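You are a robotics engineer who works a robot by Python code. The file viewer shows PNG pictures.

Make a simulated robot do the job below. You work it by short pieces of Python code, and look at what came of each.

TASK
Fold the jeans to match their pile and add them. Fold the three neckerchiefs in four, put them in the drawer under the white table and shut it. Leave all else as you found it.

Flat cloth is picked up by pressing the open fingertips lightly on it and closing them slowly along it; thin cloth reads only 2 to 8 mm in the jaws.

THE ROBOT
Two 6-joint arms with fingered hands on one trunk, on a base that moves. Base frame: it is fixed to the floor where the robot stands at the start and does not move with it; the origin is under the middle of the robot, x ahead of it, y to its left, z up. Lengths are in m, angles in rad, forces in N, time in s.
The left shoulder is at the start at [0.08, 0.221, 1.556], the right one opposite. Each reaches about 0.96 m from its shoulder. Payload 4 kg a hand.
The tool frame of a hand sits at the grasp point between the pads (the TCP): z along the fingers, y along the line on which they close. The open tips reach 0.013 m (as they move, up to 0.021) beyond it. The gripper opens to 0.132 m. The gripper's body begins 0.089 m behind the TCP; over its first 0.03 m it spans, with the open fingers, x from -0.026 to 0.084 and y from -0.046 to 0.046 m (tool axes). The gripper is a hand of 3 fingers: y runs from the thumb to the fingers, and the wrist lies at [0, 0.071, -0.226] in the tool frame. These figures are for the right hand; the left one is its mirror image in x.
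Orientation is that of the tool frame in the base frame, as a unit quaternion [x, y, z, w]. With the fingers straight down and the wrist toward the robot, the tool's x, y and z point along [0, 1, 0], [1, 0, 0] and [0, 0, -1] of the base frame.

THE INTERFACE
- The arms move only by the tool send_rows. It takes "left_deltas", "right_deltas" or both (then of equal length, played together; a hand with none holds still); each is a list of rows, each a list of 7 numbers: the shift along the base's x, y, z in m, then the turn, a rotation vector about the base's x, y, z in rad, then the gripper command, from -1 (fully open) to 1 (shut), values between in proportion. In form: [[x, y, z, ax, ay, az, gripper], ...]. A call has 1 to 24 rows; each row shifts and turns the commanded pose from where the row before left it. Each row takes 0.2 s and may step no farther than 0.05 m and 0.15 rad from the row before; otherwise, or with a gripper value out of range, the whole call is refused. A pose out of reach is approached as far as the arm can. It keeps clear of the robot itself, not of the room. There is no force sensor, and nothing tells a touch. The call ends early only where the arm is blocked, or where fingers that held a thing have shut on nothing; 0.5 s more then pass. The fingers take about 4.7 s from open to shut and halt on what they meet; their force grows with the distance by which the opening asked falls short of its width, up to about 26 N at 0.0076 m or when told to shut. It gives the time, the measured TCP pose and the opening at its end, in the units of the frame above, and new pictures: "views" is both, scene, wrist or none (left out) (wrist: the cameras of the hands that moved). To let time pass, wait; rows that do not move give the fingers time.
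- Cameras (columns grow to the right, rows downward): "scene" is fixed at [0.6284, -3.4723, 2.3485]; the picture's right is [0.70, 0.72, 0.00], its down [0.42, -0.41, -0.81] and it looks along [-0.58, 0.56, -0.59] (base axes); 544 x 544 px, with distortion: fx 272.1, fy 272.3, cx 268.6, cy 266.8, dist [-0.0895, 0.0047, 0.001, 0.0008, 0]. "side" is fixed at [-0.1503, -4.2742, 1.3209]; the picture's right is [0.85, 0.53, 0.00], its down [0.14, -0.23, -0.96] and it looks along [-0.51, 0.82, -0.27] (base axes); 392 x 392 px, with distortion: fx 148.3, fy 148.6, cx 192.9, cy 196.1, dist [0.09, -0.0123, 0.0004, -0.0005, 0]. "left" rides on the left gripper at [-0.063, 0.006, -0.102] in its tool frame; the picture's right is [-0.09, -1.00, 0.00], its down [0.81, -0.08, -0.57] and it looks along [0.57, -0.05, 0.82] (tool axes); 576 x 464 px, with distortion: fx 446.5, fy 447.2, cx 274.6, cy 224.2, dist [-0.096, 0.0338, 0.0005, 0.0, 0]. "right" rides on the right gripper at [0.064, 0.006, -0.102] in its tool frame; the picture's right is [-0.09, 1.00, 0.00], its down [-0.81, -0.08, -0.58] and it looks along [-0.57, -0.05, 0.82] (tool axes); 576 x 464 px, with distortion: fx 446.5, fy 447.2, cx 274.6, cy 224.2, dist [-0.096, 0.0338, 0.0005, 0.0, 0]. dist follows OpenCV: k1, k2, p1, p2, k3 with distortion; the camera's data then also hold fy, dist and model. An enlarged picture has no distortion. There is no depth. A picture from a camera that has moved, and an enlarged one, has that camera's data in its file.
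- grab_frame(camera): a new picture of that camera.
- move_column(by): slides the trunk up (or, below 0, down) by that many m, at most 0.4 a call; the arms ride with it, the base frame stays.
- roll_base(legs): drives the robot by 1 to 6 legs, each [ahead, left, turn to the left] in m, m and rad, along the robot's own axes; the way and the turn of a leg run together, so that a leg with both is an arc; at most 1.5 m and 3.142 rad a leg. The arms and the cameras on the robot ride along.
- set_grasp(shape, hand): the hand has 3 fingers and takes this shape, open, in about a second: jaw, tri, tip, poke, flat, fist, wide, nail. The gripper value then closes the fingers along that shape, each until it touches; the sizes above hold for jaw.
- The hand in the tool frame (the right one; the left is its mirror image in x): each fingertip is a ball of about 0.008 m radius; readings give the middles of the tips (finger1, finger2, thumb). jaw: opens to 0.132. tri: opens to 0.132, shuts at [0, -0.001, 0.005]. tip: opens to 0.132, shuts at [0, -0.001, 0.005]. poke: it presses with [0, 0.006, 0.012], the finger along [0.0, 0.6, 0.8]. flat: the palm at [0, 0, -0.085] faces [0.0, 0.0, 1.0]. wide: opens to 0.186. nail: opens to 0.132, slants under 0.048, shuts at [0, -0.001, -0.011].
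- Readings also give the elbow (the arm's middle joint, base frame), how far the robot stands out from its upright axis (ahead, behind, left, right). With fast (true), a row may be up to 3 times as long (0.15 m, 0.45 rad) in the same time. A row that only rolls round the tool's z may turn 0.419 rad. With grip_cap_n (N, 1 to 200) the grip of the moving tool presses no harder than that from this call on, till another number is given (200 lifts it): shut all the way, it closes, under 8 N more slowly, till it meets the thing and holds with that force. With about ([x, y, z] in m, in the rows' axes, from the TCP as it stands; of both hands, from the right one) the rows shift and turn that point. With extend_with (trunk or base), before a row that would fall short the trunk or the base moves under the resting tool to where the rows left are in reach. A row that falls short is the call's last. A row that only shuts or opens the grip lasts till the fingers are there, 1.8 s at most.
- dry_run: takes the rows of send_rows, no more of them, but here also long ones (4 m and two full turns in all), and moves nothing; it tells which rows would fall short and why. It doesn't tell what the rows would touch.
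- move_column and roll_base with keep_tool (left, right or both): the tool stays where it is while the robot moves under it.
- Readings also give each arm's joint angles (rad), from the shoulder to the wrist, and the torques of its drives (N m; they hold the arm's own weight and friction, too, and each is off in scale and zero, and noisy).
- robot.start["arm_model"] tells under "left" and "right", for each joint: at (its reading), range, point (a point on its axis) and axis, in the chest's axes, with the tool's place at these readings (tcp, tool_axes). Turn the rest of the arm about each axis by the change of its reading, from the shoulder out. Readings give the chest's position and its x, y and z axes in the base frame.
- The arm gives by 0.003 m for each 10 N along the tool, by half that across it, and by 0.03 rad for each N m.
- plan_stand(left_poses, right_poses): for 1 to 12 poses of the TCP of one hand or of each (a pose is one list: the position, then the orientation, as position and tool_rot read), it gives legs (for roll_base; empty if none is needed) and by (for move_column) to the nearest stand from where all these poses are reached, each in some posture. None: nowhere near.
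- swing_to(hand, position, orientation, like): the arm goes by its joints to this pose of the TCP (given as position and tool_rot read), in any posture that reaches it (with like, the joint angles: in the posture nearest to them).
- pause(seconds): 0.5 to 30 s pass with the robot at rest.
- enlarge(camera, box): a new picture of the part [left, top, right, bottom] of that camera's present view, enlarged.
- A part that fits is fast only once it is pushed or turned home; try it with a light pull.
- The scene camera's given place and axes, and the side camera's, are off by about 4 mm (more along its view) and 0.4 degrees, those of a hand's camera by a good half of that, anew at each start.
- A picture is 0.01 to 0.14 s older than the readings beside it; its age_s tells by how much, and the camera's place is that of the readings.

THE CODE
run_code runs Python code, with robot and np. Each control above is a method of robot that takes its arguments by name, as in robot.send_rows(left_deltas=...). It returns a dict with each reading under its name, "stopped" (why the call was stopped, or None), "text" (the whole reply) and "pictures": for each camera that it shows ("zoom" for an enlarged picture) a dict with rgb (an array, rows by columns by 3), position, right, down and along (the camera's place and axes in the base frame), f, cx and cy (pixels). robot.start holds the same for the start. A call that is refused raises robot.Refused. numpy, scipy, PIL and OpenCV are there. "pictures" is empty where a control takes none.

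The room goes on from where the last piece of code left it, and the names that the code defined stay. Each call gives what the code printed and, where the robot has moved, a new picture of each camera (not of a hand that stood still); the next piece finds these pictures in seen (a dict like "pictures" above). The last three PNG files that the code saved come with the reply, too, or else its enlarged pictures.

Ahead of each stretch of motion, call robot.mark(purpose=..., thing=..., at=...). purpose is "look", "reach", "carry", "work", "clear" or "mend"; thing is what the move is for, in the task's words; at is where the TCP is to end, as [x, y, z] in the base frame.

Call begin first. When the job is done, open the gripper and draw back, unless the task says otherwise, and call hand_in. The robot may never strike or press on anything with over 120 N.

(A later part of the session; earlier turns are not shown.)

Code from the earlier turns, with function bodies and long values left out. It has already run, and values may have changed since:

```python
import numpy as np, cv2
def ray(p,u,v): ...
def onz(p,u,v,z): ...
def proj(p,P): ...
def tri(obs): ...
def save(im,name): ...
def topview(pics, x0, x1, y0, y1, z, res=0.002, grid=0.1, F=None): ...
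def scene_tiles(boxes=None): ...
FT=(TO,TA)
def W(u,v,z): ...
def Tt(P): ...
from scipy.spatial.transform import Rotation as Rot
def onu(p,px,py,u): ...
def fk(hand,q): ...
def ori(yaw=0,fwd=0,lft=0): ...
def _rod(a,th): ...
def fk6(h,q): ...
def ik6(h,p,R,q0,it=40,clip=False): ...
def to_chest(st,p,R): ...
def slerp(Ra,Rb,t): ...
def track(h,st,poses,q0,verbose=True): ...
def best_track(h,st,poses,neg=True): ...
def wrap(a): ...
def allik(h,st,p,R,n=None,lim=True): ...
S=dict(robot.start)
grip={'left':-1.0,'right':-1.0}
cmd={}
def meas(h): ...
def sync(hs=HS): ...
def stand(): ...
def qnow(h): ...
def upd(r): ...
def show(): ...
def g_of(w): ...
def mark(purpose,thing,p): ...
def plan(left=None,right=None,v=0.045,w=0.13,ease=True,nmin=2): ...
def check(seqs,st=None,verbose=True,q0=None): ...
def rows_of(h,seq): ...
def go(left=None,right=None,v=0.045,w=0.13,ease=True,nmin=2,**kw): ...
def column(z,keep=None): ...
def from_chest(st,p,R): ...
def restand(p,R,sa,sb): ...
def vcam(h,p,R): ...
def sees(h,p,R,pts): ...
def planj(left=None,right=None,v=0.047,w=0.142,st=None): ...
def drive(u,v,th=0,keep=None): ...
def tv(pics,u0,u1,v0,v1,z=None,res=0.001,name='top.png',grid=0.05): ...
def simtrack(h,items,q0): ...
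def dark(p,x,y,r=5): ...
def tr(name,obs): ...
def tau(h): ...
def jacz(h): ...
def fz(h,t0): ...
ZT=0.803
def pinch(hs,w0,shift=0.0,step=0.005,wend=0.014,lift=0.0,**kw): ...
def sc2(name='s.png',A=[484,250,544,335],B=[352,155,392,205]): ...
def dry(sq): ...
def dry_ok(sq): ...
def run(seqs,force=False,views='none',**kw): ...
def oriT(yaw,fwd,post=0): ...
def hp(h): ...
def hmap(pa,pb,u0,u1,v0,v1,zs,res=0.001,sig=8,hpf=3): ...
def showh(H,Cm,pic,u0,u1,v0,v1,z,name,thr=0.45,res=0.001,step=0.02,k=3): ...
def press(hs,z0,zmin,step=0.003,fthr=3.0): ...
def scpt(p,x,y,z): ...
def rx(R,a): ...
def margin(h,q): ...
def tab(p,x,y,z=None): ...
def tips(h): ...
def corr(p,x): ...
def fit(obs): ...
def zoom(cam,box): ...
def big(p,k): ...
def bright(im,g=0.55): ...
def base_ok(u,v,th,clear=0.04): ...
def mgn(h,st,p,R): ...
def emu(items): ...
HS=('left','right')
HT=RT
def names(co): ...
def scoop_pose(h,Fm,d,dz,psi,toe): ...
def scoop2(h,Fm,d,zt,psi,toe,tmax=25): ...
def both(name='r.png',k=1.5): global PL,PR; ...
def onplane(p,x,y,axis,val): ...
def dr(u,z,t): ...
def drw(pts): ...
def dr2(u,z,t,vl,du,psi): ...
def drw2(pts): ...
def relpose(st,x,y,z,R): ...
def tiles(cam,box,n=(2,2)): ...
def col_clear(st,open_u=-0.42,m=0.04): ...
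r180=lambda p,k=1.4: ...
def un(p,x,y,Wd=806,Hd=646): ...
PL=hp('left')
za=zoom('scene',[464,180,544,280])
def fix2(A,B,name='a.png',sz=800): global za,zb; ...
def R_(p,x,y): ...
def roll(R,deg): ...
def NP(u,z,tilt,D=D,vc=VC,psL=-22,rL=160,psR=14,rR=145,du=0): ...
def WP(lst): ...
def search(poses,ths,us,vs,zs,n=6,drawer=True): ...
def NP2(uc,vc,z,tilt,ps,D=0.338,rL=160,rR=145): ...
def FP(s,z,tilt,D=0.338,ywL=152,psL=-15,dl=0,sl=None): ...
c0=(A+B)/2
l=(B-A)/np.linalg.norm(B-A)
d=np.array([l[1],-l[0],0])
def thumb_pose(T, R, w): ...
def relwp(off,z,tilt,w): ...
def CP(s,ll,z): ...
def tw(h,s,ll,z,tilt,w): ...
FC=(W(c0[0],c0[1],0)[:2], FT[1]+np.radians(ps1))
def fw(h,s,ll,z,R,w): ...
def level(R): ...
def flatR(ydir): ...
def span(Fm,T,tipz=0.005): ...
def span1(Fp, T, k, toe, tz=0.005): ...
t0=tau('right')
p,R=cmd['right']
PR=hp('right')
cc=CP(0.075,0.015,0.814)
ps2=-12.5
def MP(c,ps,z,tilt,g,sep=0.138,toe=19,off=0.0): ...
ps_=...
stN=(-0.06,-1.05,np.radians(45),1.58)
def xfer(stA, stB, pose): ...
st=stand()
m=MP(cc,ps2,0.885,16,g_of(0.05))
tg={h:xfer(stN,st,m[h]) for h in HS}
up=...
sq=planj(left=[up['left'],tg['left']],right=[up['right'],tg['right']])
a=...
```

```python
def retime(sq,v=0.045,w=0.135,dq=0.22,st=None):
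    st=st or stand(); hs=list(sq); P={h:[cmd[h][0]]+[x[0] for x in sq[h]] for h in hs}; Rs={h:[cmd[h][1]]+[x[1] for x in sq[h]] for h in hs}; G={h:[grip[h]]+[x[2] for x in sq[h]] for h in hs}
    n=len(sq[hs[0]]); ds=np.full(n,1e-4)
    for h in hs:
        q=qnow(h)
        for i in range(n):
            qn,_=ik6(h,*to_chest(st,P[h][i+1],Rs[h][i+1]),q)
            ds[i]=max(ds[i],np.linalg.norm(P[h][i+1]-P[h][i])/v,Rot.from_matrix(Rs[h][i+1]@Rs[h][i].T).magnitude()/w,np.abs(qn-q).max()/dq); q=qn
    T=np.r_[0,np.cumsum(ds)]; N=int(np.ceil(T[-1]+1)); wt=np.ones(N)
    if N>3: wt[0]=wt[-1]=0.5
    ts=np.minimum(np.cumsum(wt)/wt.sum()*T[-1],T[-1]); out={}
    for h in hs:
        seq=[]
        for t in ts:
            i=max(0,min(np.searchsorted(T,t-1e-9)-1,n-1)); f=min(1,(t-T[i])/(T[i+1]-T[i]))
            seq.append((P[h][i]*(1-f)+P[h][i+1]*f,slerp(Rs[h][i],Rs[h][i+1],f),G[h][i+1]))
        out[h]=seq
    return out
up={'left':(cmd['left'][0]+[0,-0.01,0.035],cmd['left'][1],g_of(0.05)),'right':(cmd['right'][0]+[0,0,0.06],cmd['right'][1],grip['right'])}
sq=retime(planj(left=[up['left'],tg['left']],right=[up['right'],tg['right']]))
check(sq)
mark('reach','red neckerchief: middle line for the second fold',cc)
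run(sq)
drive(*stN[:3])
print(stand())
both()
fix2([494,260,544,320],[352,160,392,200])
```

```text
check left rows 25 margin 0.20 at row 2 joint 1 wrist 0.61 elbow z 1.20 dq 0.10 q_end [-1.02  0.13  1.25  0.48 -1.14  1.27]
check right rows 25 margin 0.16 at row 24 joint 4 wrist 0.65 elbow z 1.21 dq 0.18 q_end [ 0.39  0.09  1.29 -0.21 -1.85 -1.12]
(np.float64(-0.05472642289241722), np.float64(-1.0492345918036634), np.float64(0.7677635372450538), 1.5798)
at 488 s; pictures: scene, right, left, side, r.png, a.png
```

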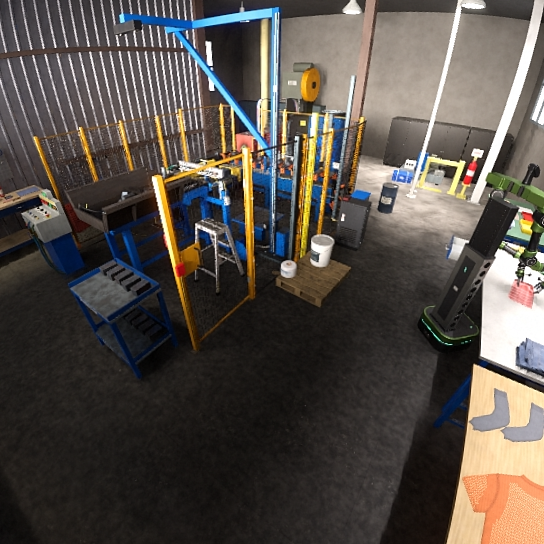

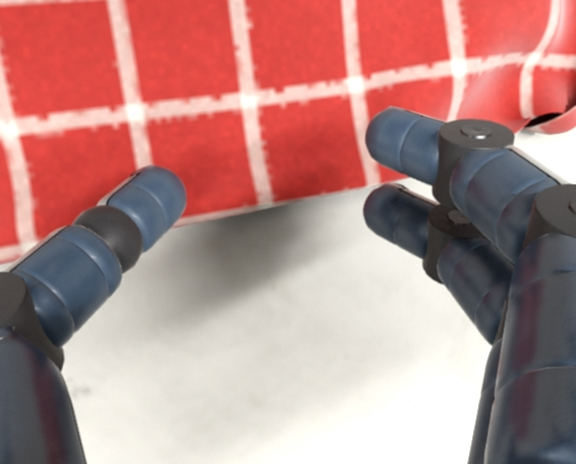

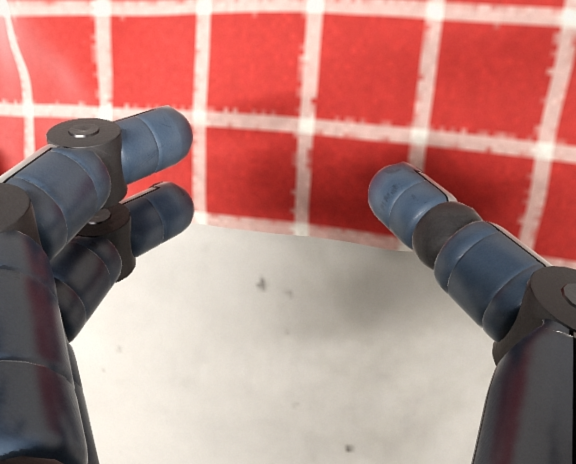

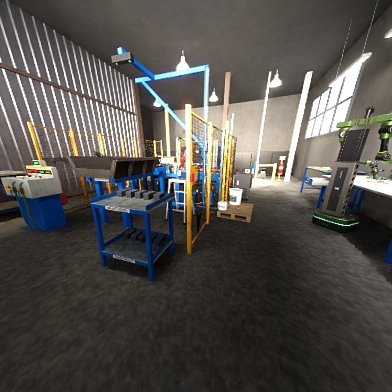

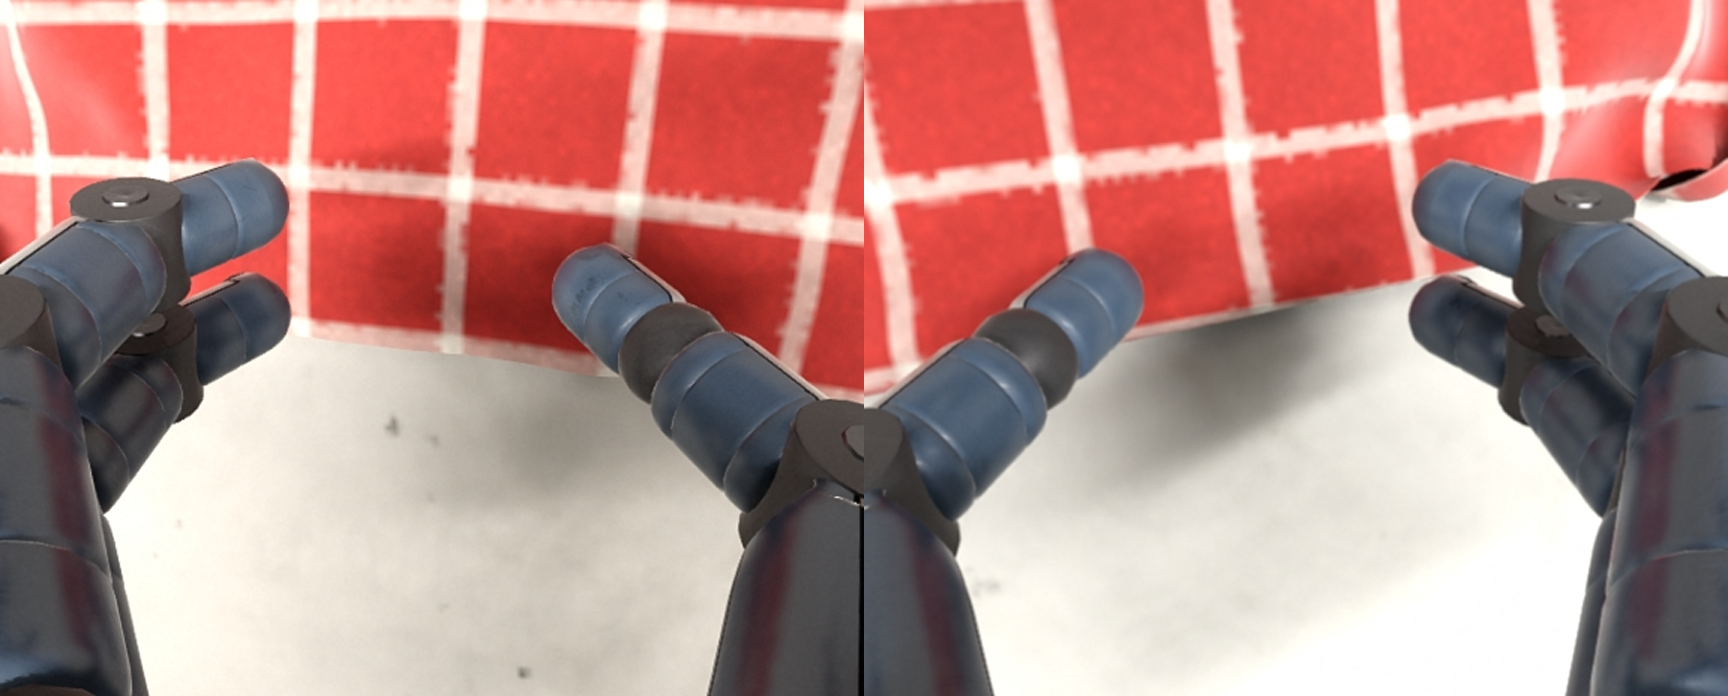

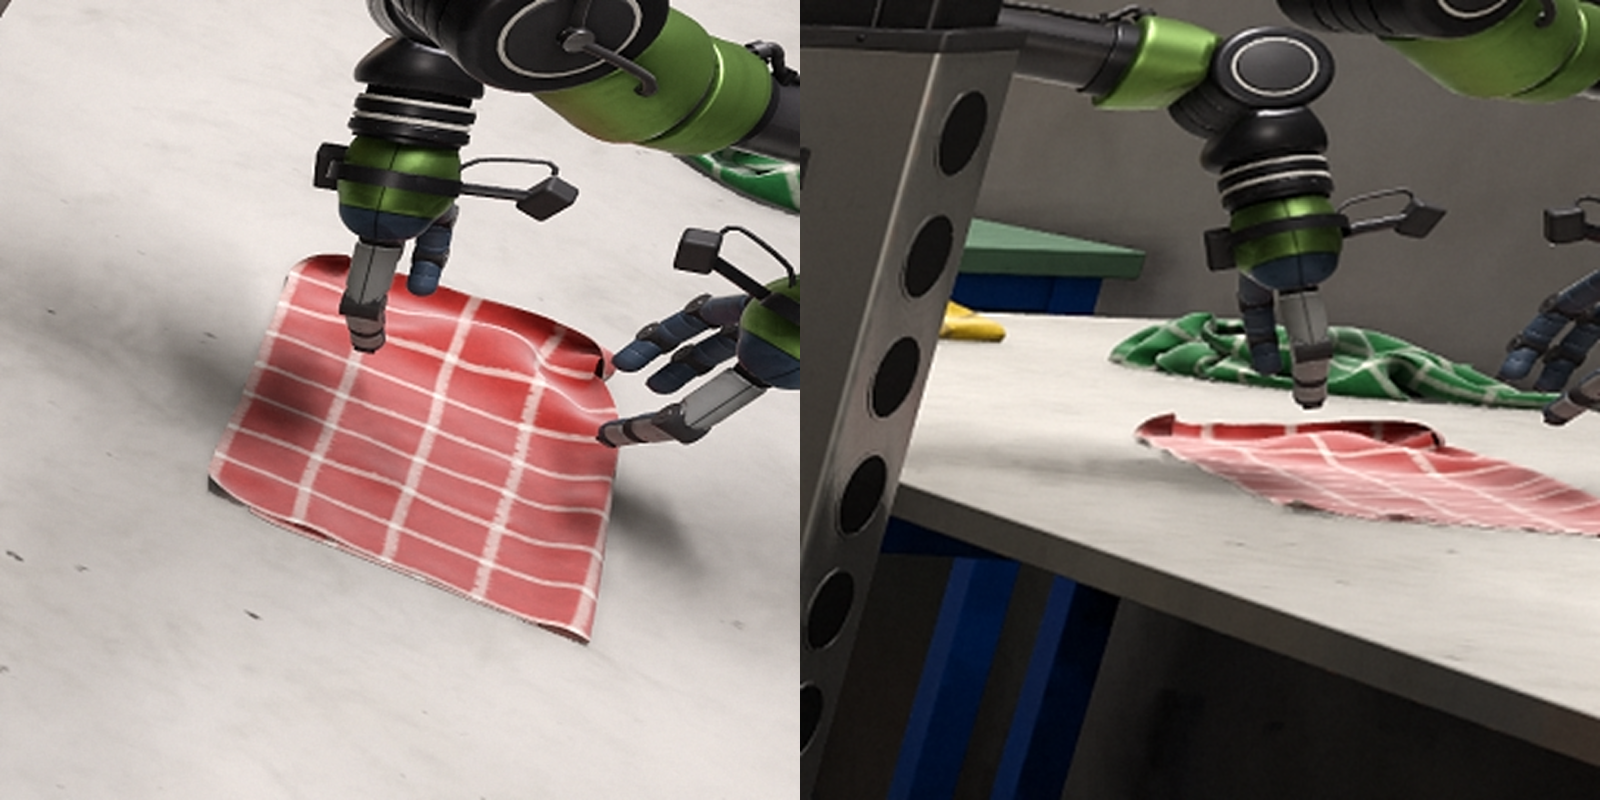

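```python
def frame_at(c,ps): return (W(c[0],c[1],0)[:2], FT[1]+np.radians(ps))
F2=frame_at(cc,ps2)
a=topview([za],-0.16,0.16,-0.24,0.26,ZT,0.0007,0.05,F2)
b=topview([PL,PR],-0.16,0.16,-0.24,0.26,ZT,0.0007,0.05,F2)
b2=topview([PR,PL],-0.16,0.16,-0.24,0.26,ZT,0.0007,0.05,F2)
save(np.vstack([np.hstack([a,b]),np.hstack([a*0,b2])]),'t.png')
```

```text
at 488 s; pictures: t.png
```

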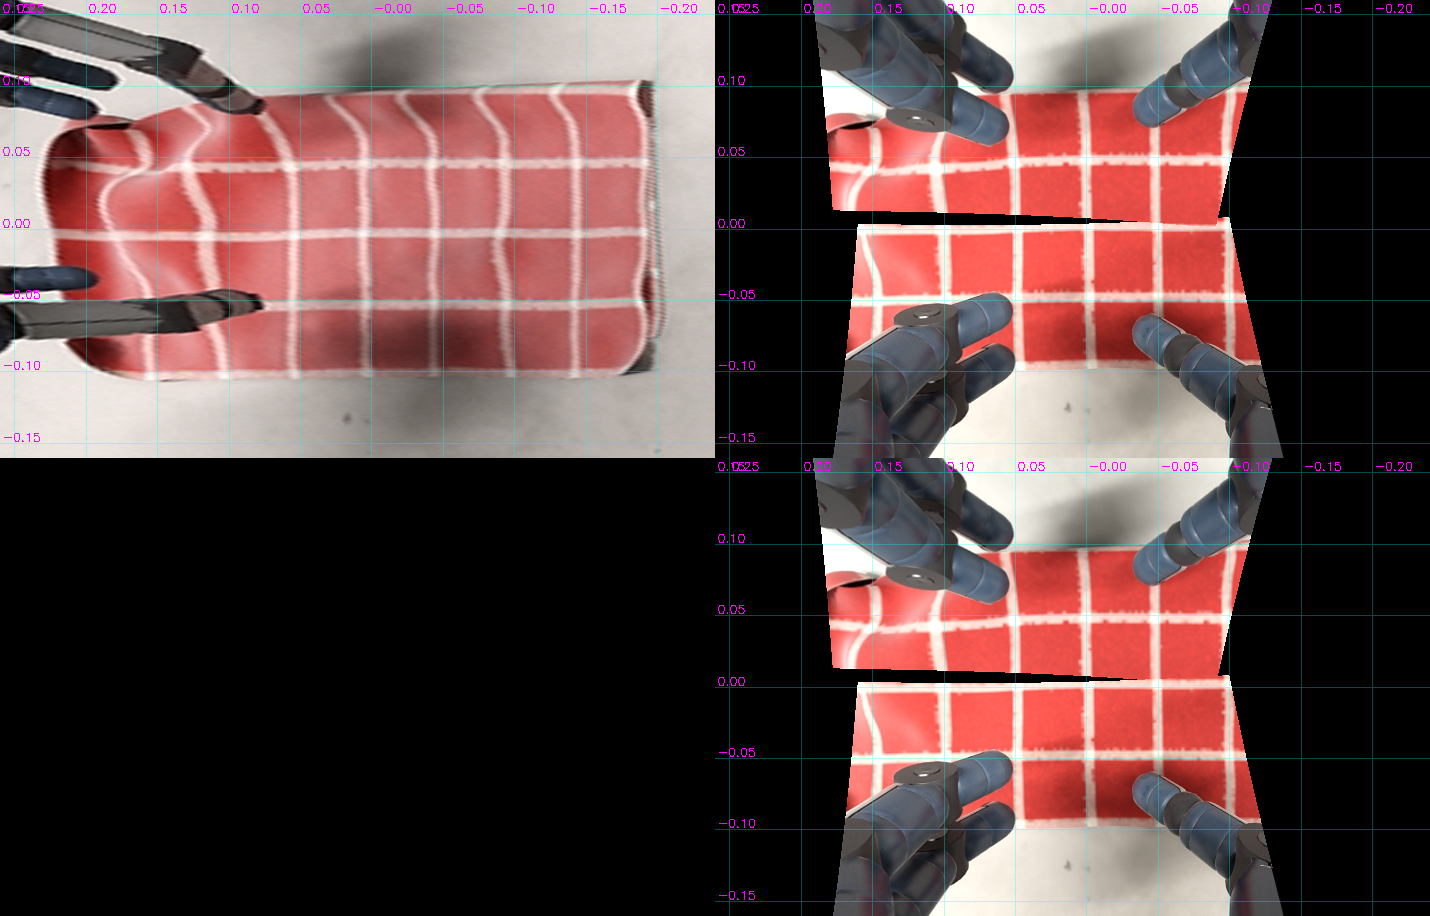

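```python
def lvl(h,c,psi,toe,w,z):
    """thumb and the lower finger both at height z; c = middle between them (xy)"""
    L=w+0.017; t=np.degrees(np.arcsin(min(0.3,(0.012*np.sin(np.radians(abs(toe)))+0.001)/L)))
    R=HT(h,psi,t,toe); p=np.array([c[0],c[1],0.]); tz=(R@np.array([0,-L/2,0.004]))[2]; o=R@np.array([0,0,0.0045]); p[:2]-=o[:2]; p[2]=z-tz
    return (p,R,g_of(w))
def midpinch(c,ps,w,z,sep=0.144,toe=14):
    dd=np.array([np.cos(np.radians(ps)),np.sin(np.radians(ps)),0])
    return {'left':lvl('left',c-dd*sep/2,ps+90,toe,w,z),'right':lvl('right',c+dd*sep/2,ps+90,toe,w,z)}
dd=np.array([np.cos(np.radians(ps2)),np.sin(np.radians(ps2)),0]); ll=np.array([-dd[1],dd[0],0])
cm=cc+0.002*dd-0.005*ll
m1=midpinch(cm,ps2,0.042,0.83); m2=midpinch(cm,ps2,0.042,0.8098)
for h in HS:
    p,R,g=m2[h]; print(h,p.round(4),[(p+R@np.array(t))[2].round(4) for t in ([0.012,0.0295,0.005],[-0.012,0.0295,0.005],[0,-0.0295,0.004])])
sq=plan(**WP([m1,m2]),v=[0.025,0.007])
check(sq)
print(robot.dry_run(**{h+'_deltas':rows_of(h,sq[h]) for h in HS})['text'][:600])
```

```text
left [ 0.3106 -0.9607  0.8156] [np.float64(0.8098), np.float64(0.8156), np.float64(0.8098)]
right [ 0.4533 -0.9924  0.8156] [np.float64(0.8156), np.float64(0.8098), np.float64(0.8098)]
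check left rows 6 margin 0.48 at row 5 joint 2 wrist 1.07 elbow z 1.21 dq 0.15 q_end [-0.91  0.27  0.83  0.76 -1.07  1.03]
check right rows 6 margin 0.18 at row 0 joint 4 wrist 1.70 elbow z 1.21 dq 0.16 q_end [ 0.26  0.24  0.87 -0.33 -1.7  -0.88]
every row is in reach
left fingertips at the last pose, as now bent (base frame): [[0.997, -0.537, 0.816], [0.974, -0.536, 0.81], [0.984, -0.603, 0.81]]
right fingertips at the last pose, as now bent (base frame): [[1.117, -0.539, 0.815], [1.141, -0.539, 0.81], [1.128, -0.606, 0.809]]
at 488 s; pictures: scene, side
```

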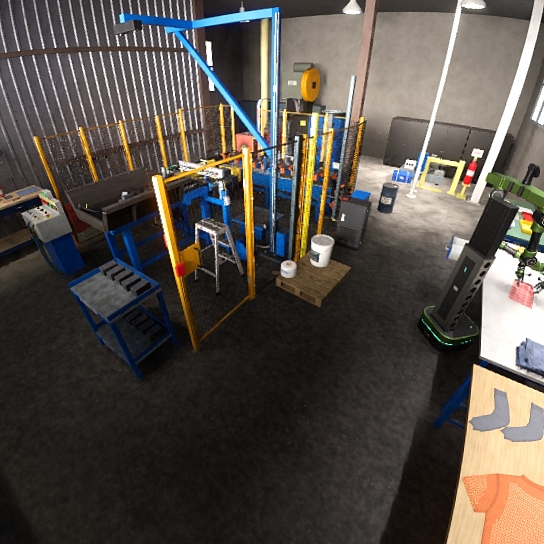

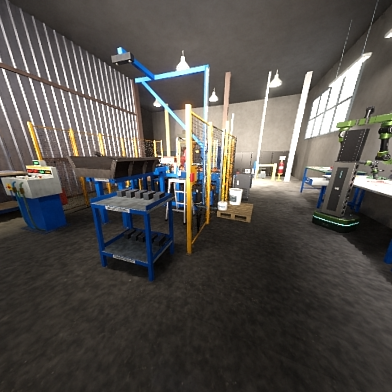

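```python
cm=cc+0.004*dd-0.005*ll
kw=dict(sep=0.138,toe=15)
m1=midpinch(cm,ps2,0.042,0.83,**kw); m2=midpinch(cm,ps2,0.042,0.8100,**kw)
sq=plan(**WP([m1,m2]),v=[0.025,0.007])
run(sq,grip_cap_n=12)
for h in HS: print(h,np.round(tips(h),4).tolist(),(meas(h)[0]-cmd[h][0]).round(4))
both()
```

```text
left [[0.3355, -0.9358, 0.8169], [0.3121, -0.9319, 0.8116], [0.31, -0.9922, 0.8114]] [ 0.0006 -0.0007  0.0017]
right [[0.4469, -0.9617, 0.8174], [0.4688, -0.966, 0.812], [0.4442, -1.0215, 0.8117]] [ 0.0001 -0.0003  0.0015]
at 489 s; pictures: scene, right, left, side, r.png
```

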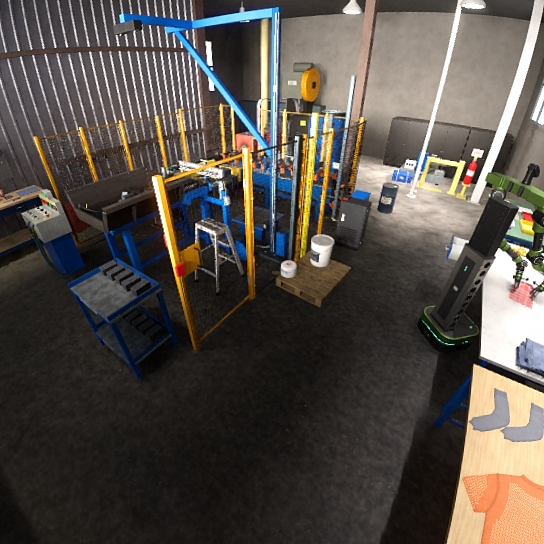

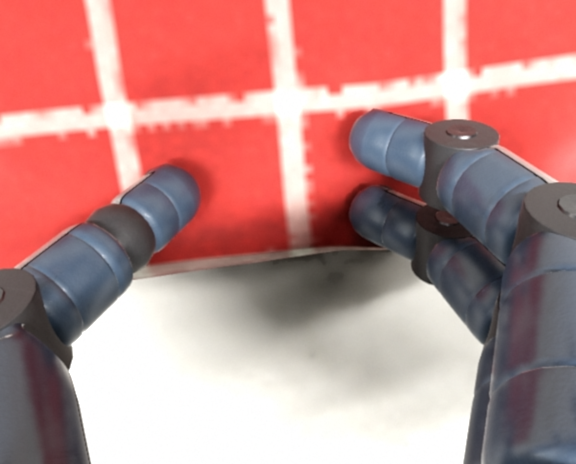

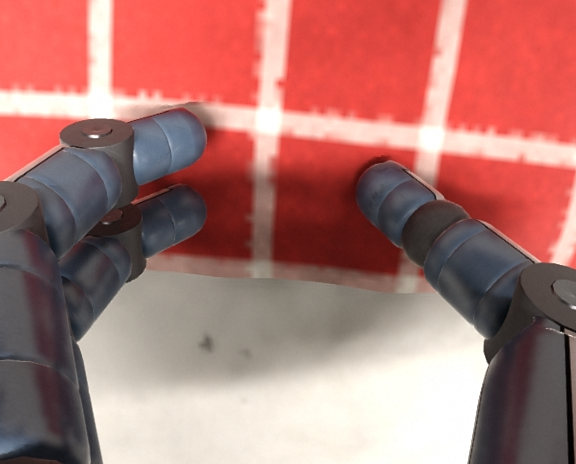

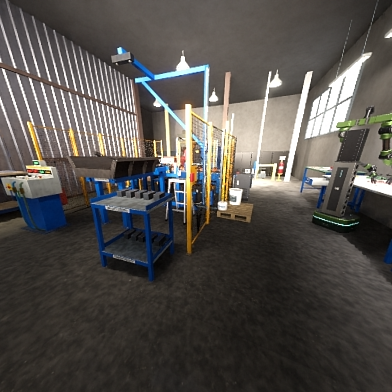

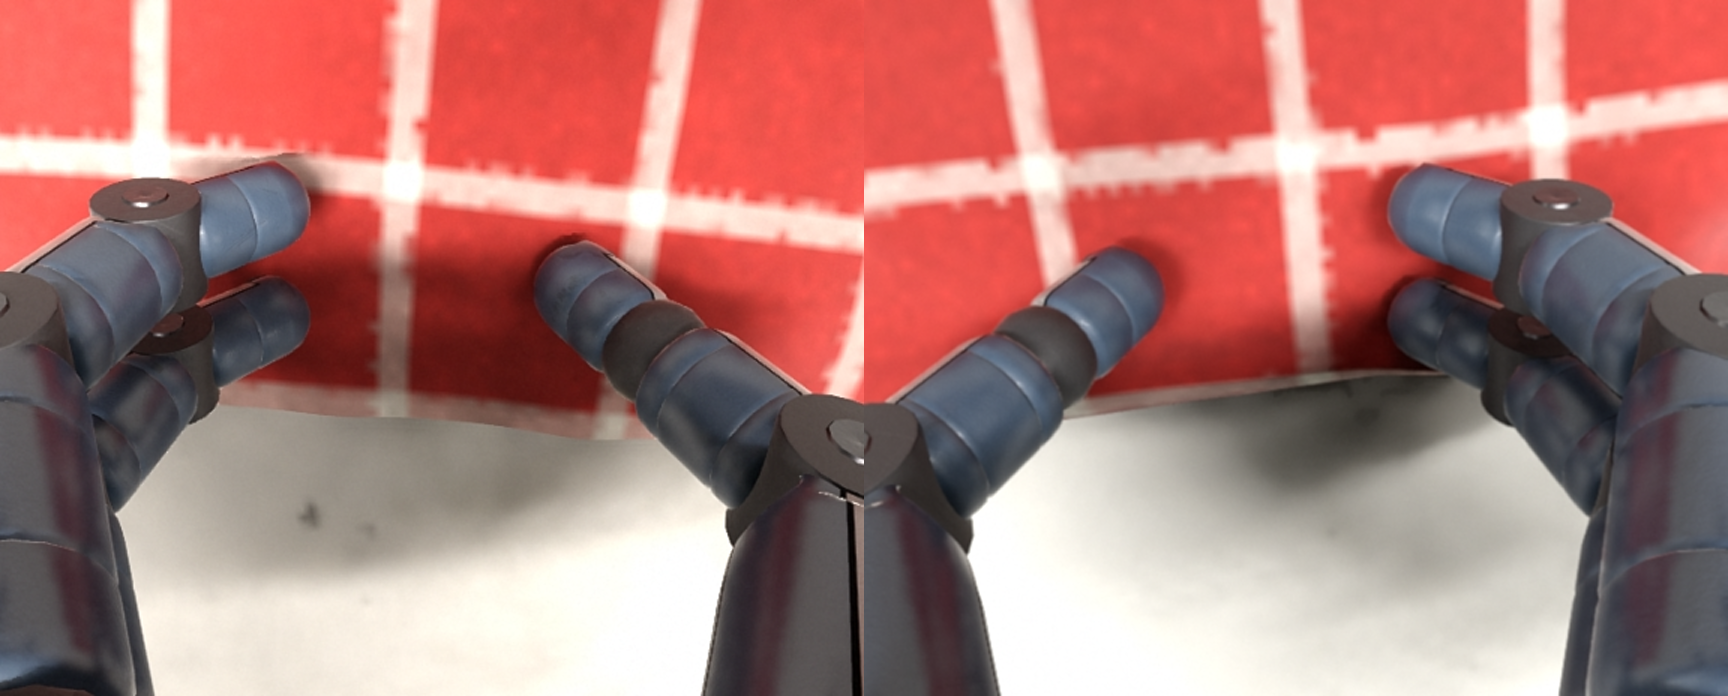

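```python
def closing(fn,w0,z,step=0.004,wend=0.012):
    rows=[fn(w0,z)]
    n=int(np.ceil((w0-wend)/step))
    for k in range(1,n+1): rows.append(fn(w0+(wend-w0)*k/n,z))
    last=fn(wend,z+0.0003); hs=list(last)
    rows+=[{h:(last[h][0],last[h][1],1.0) for h in hs}]*3
    return {h:[r[h] for r in rows] for h in hs}
sq=closing(lambda w,z:midpinch(cm,ps2,w,z,**kw),0.042,0.8087)
mark('work','red neckerchief: pinch the middle line',cm)
run(sq,grip_cap_n=12)
for h in HS: print(h,S[h+'_grip_width'],np.round(tips(h),4).tolist(),(meas(h)[0]-cmd[h][0]).round(4))
both()
fix2([494,260,544,320],[352,160,392,200])
```

```text
left 0.007 [[0.3301, -0.9571, 0.816], [0.3074, -0.9501, 0.8101], [0.3142, -0.9679, 0.8141]] [ 0.0003 -0.0006  0.0006]
right 0.0067 [[0.442, -0.9832, 0.8179], [0.4658, -0.9855, 0.8103], [0.4521, -0.9985, 0.8138]] [ 0.0006 -0.0004  0.0007]
at 493 s; pictures: scene, right, left, side, r.png, a.png
```

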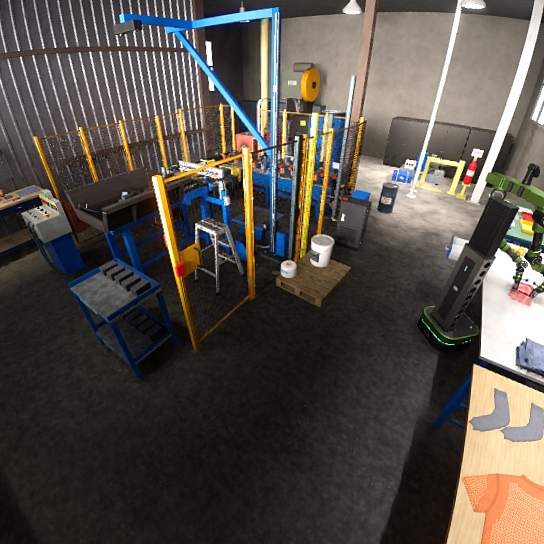

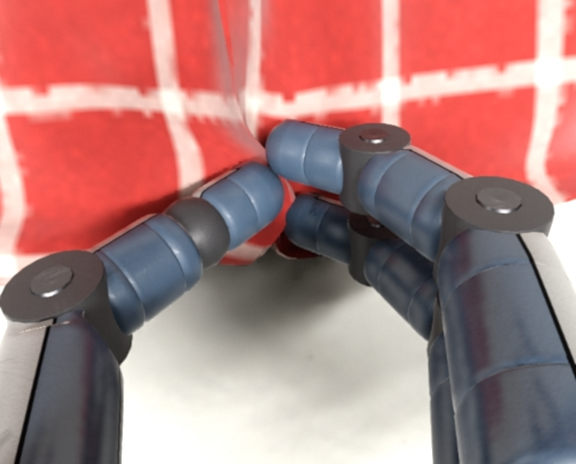

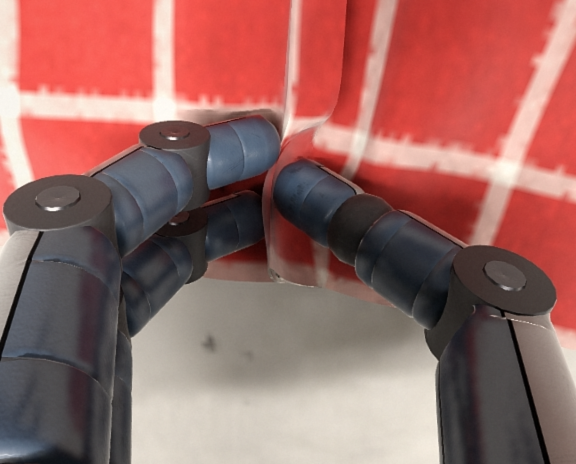

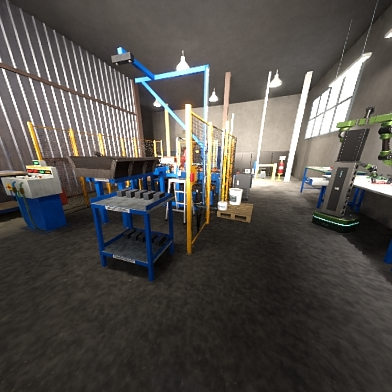

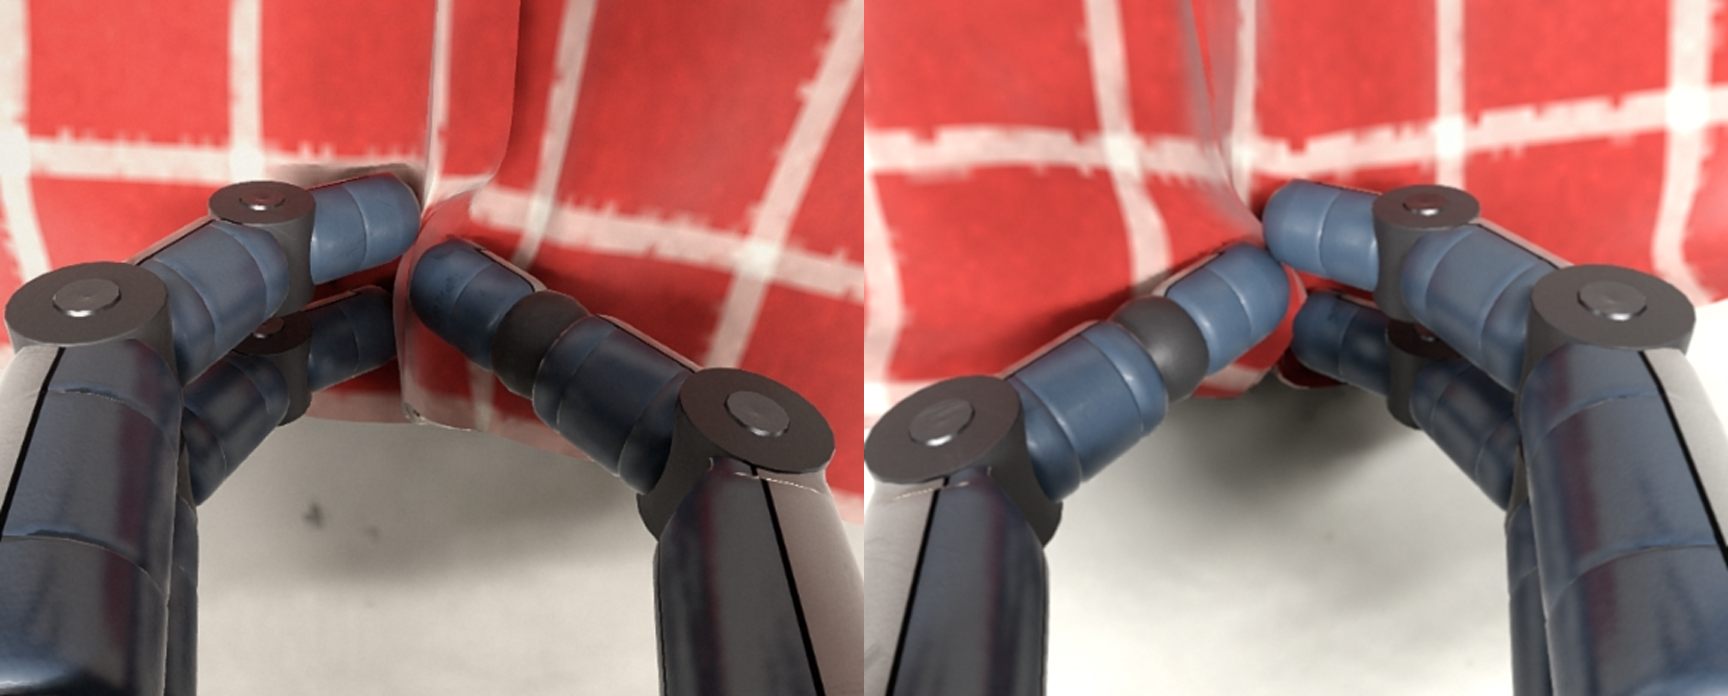

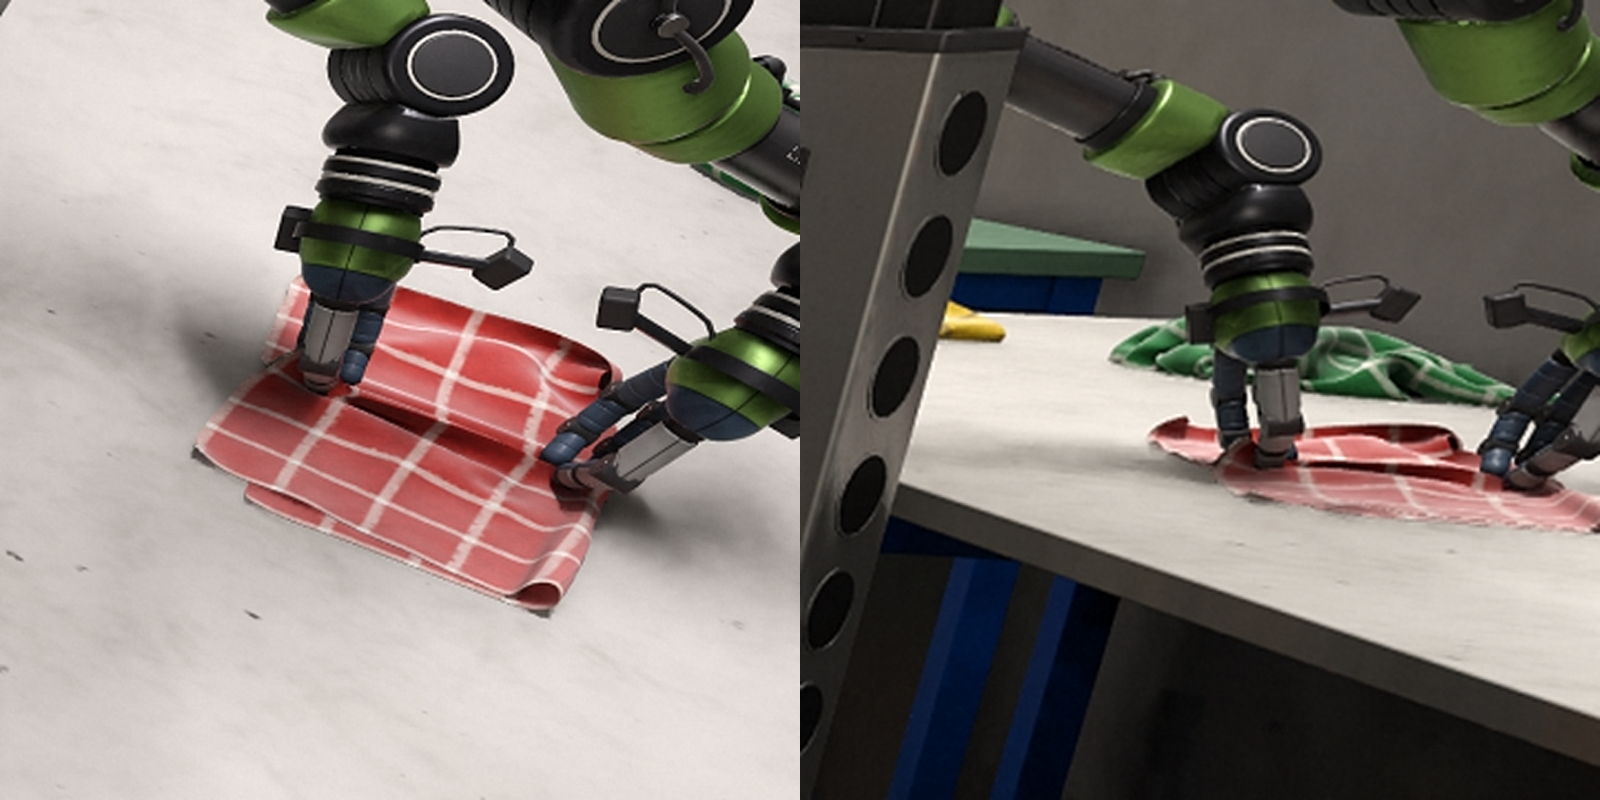

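```python
def HP(c,ps,z,tilt,sep=0.138,toe=15,g=1.0): return MP(c,ps,z,tilt,g,sep=sep,toe=toe)
cm2=(cmd['left'][0]+cmd['right'][0])/2; print(cm2, np.linalg.norm(cmd['left'][0]-cmd['right'][0]))
sep0=np.linalg.norm(cmd['left'][0]-cmd['right'][0])
sq=plan(**WP([HP(cm2,ps2,0.84,10,sep0),HP(cm2,ps2,0.885,17,sep0)]),v=0.014)
check(sq)
mark('work','red neckerchief: second fold, lift by the middle line',[cm2[0],cm2[1],1.02])
run(sq,grip_cap_n=12)
for h in HS: print(h,S[h+'_grip_width'])
both()
fix2([494,260,544,320],[352,160,392,200])
```

```text
[ 0.38380951 -0.97729817  0.8148777 ] 0.14032937140592266
check left rows 7 margin 0.53 at row 0 joint 2 wrist 1.03 elbow z 1.22 dq 0.08 q_end [-1.04  0.15  1.23  0.44 -1.18  1.37]
check right rows 7 margin 0.19 at row 6 joint 4 wrist 1.69 elbow z 1.21 dq 0.08 q_end [ 0.37  0.04  1.37 -0.22 -1.82 -1.09]
left 0.0028
right 0.0019
at 495 s; pictures: scene, right, left, side, r.png, a.png
```

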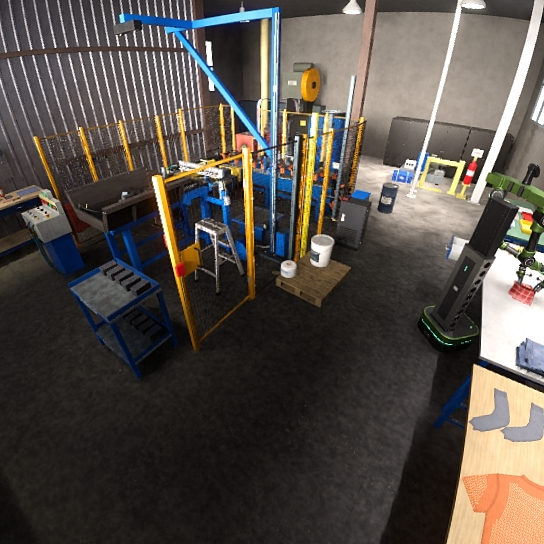

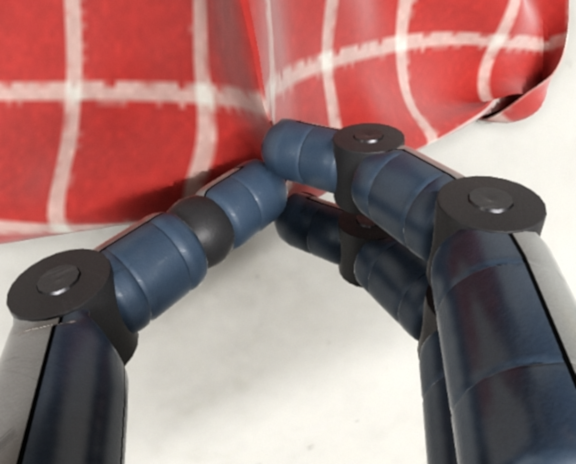

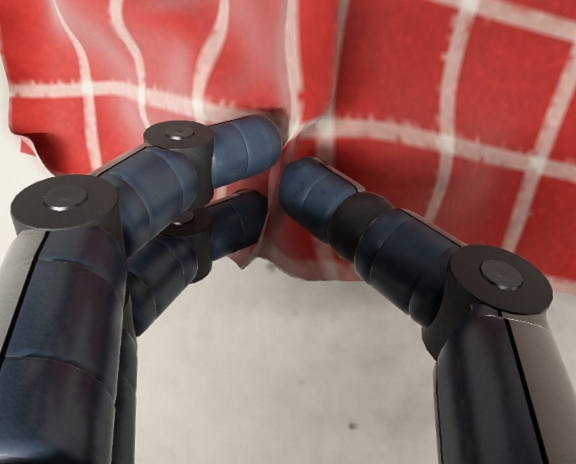

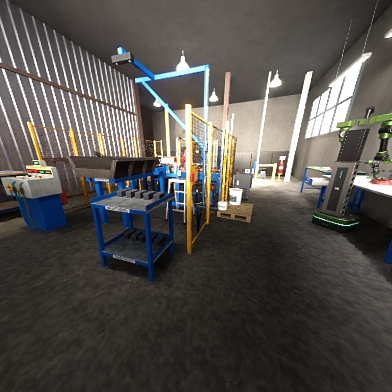

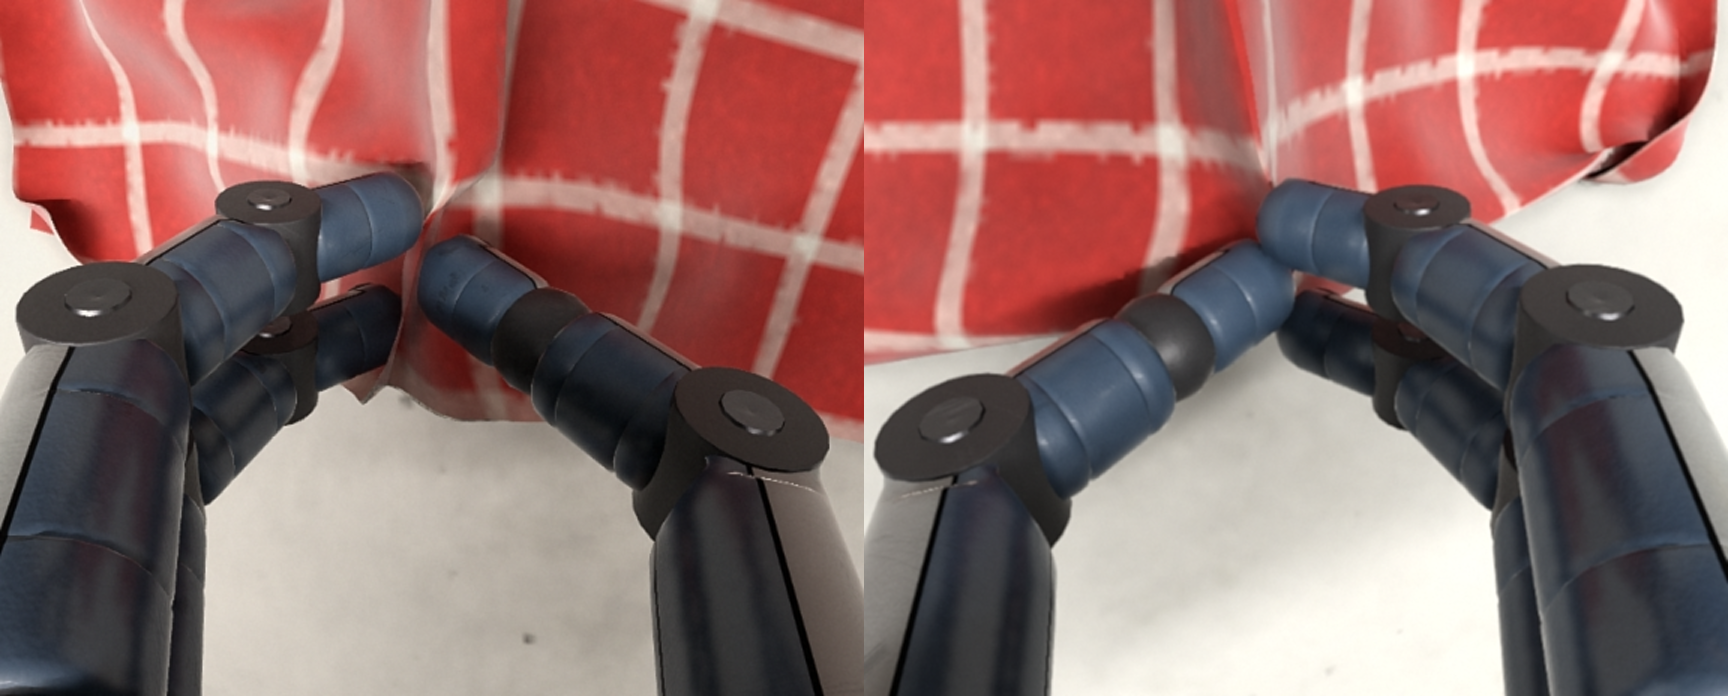

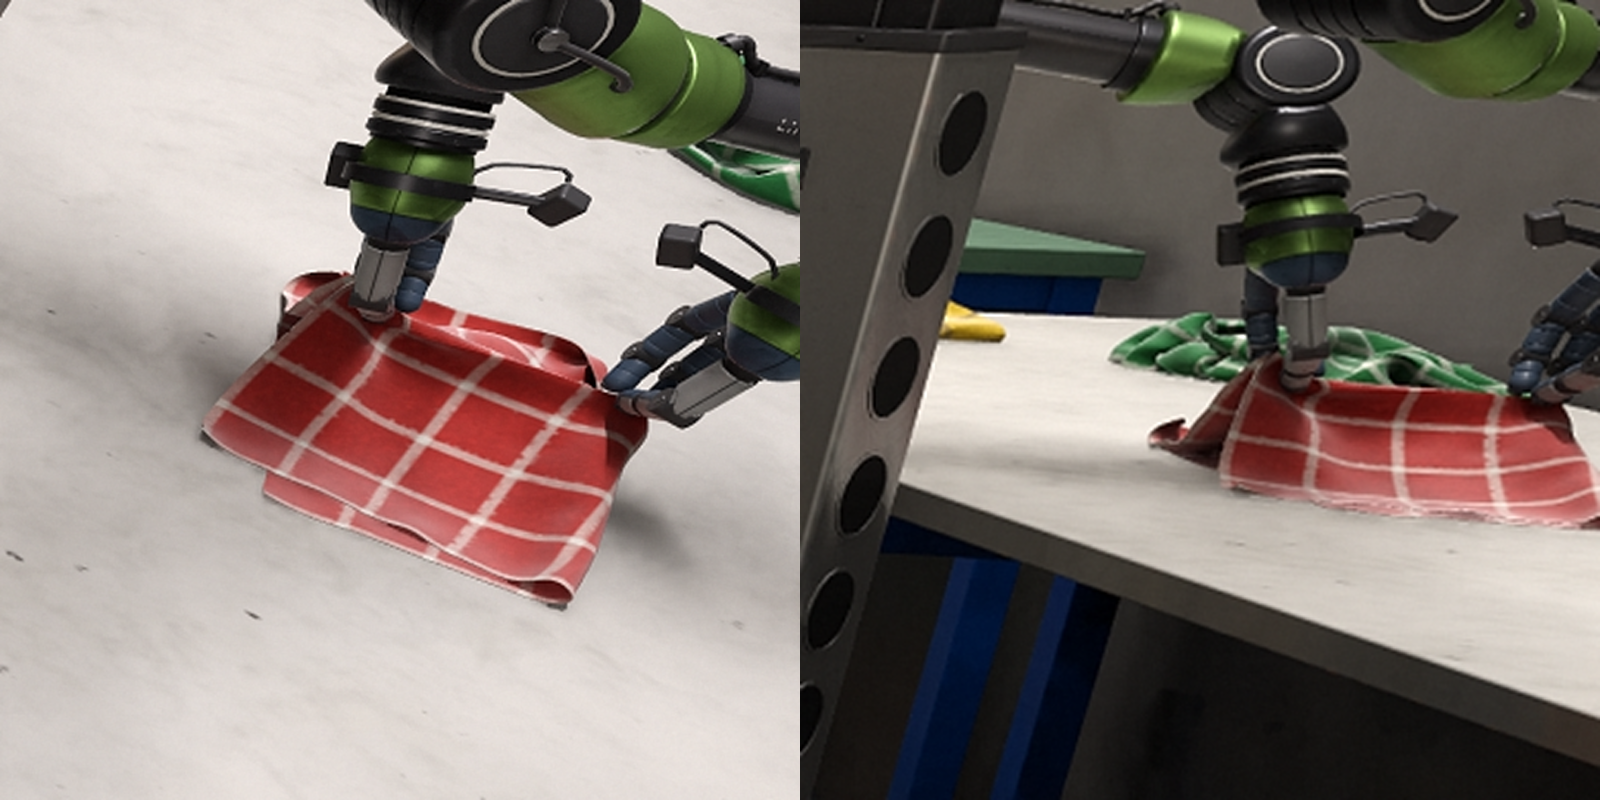

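```python
def sl(P): return np.round([(P-cc)@dd,(P-cc)@ll],3)
for nm,px in [('top R before lift',(192,455)),('bot R before lift',(247,502)),('top R now',(202,438)),('bot R now',(265,498)),('fold R before',(548,613)),('fold R now',(563,607)),('top R flat',(208,488)),('bot R flat',(245,511))]:
    print(nm,sl(tab(za,*px,ZT)))
print('bot L now',sl(tab(PL,30/1.5,228/1.5,ZT)))
z1=zoom('side',[364,172,380,188]); z2=zoom('scene',[508,276,526,298]); save(np.hstack([cv2.resize(z1['rgb'],(800,800)),cv2.resize(z2['rgb'],(655,800))]),'z.png')
z3=zoom('left',[160,120,400,320]); save(z3['rgb'],'z3.png')
```

```text
top R before lift [-0.115 -0.158]
bot R before lift [-0.078 -0.19 ]
top R now [-0.114 -0.13 ]
bot R now [-0.071 -0.175]
fold R before [ 0.082 -0.176]
fold R now [ 0.088 -0.161]
top R flat [-0.1   -0.192]
bot R flat [-0.078 -0.202]
bot L now [-0.088  0.162]
at 495 s; pictures: z.png, z3.png
```

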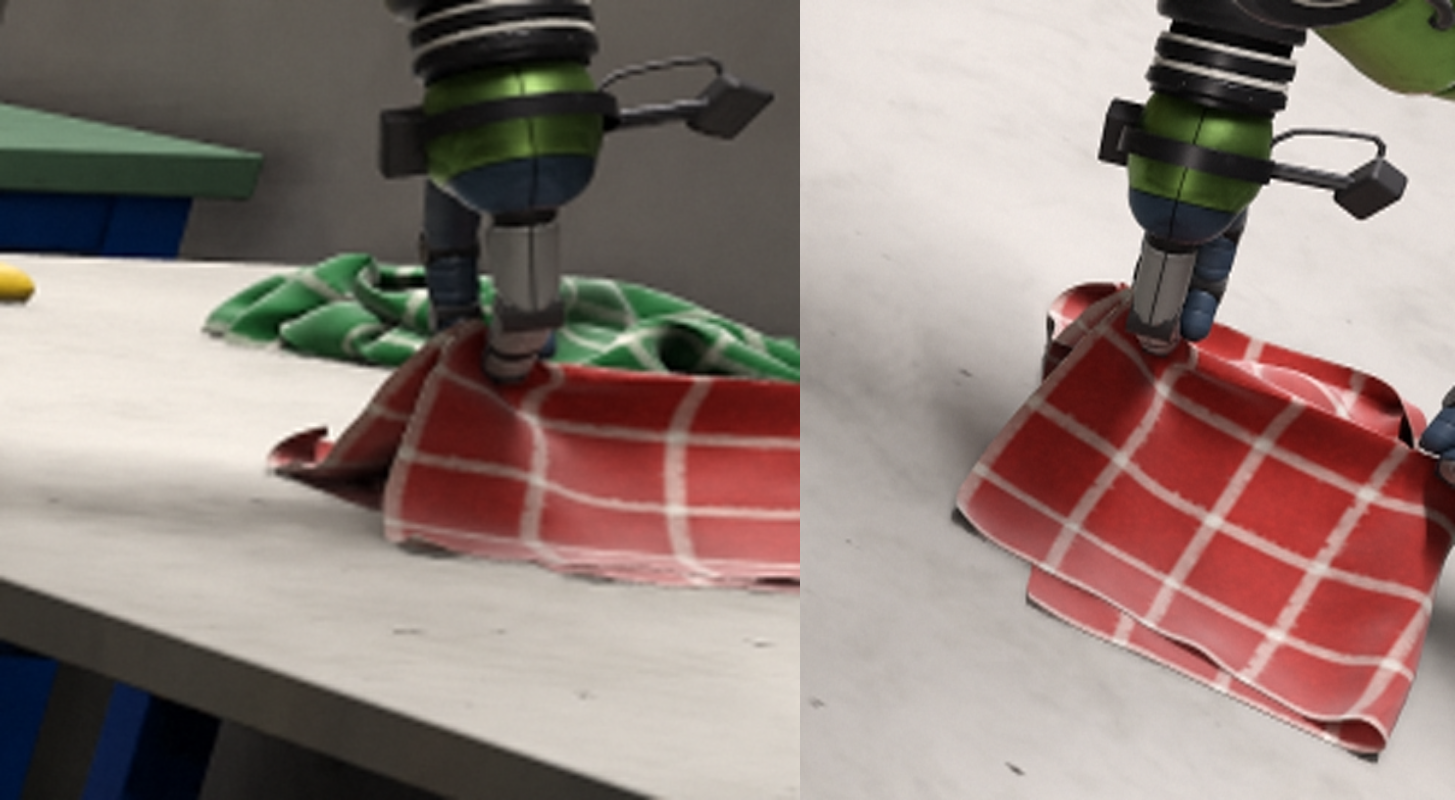

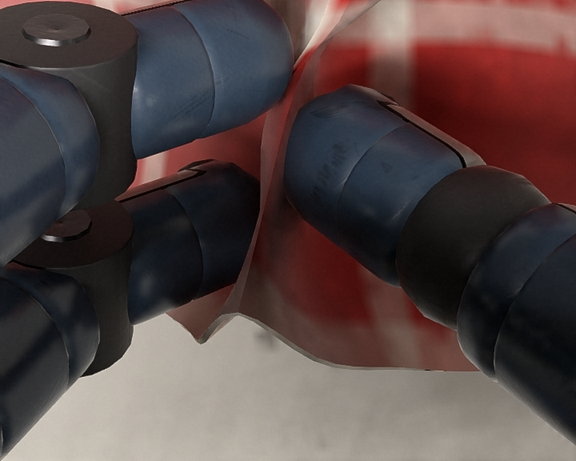

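```python
zz=big(z1,800/z1['rgb'].shape[0]); im=bright(zz['rgb']) if False else np.clip((zz['rgb']/255.)**0.55*255,0,255).astype(np.uint8)
im=np.ascontiguousarray(im)
for s_ in (-0.088,-0.07,-0.05,-0.03):
    for l_ in (0.162,0.12,0.08,0.04,0):
        q=cc+s_*dd+l_*ll; q[2]=ZT; x,y=proj(zz,W(*q)); cv2.circle(im,(int(x),int(y)),2,(0,255,0) if s_==-0.088 else (0,0,255),-1)
save(cv2.resize(im[300:620,220:620],None,fx=3,fy=3,interpolation=cv2.INTER_CUBIC),'z.png')
z2=zoom('scene',[511,279,520,290]); save(np.clip((z2['rgb']/255.)**0.55*255,0,255),'z2.png')
```

```text
at 495 s; pictures: z.png, z2.png
```

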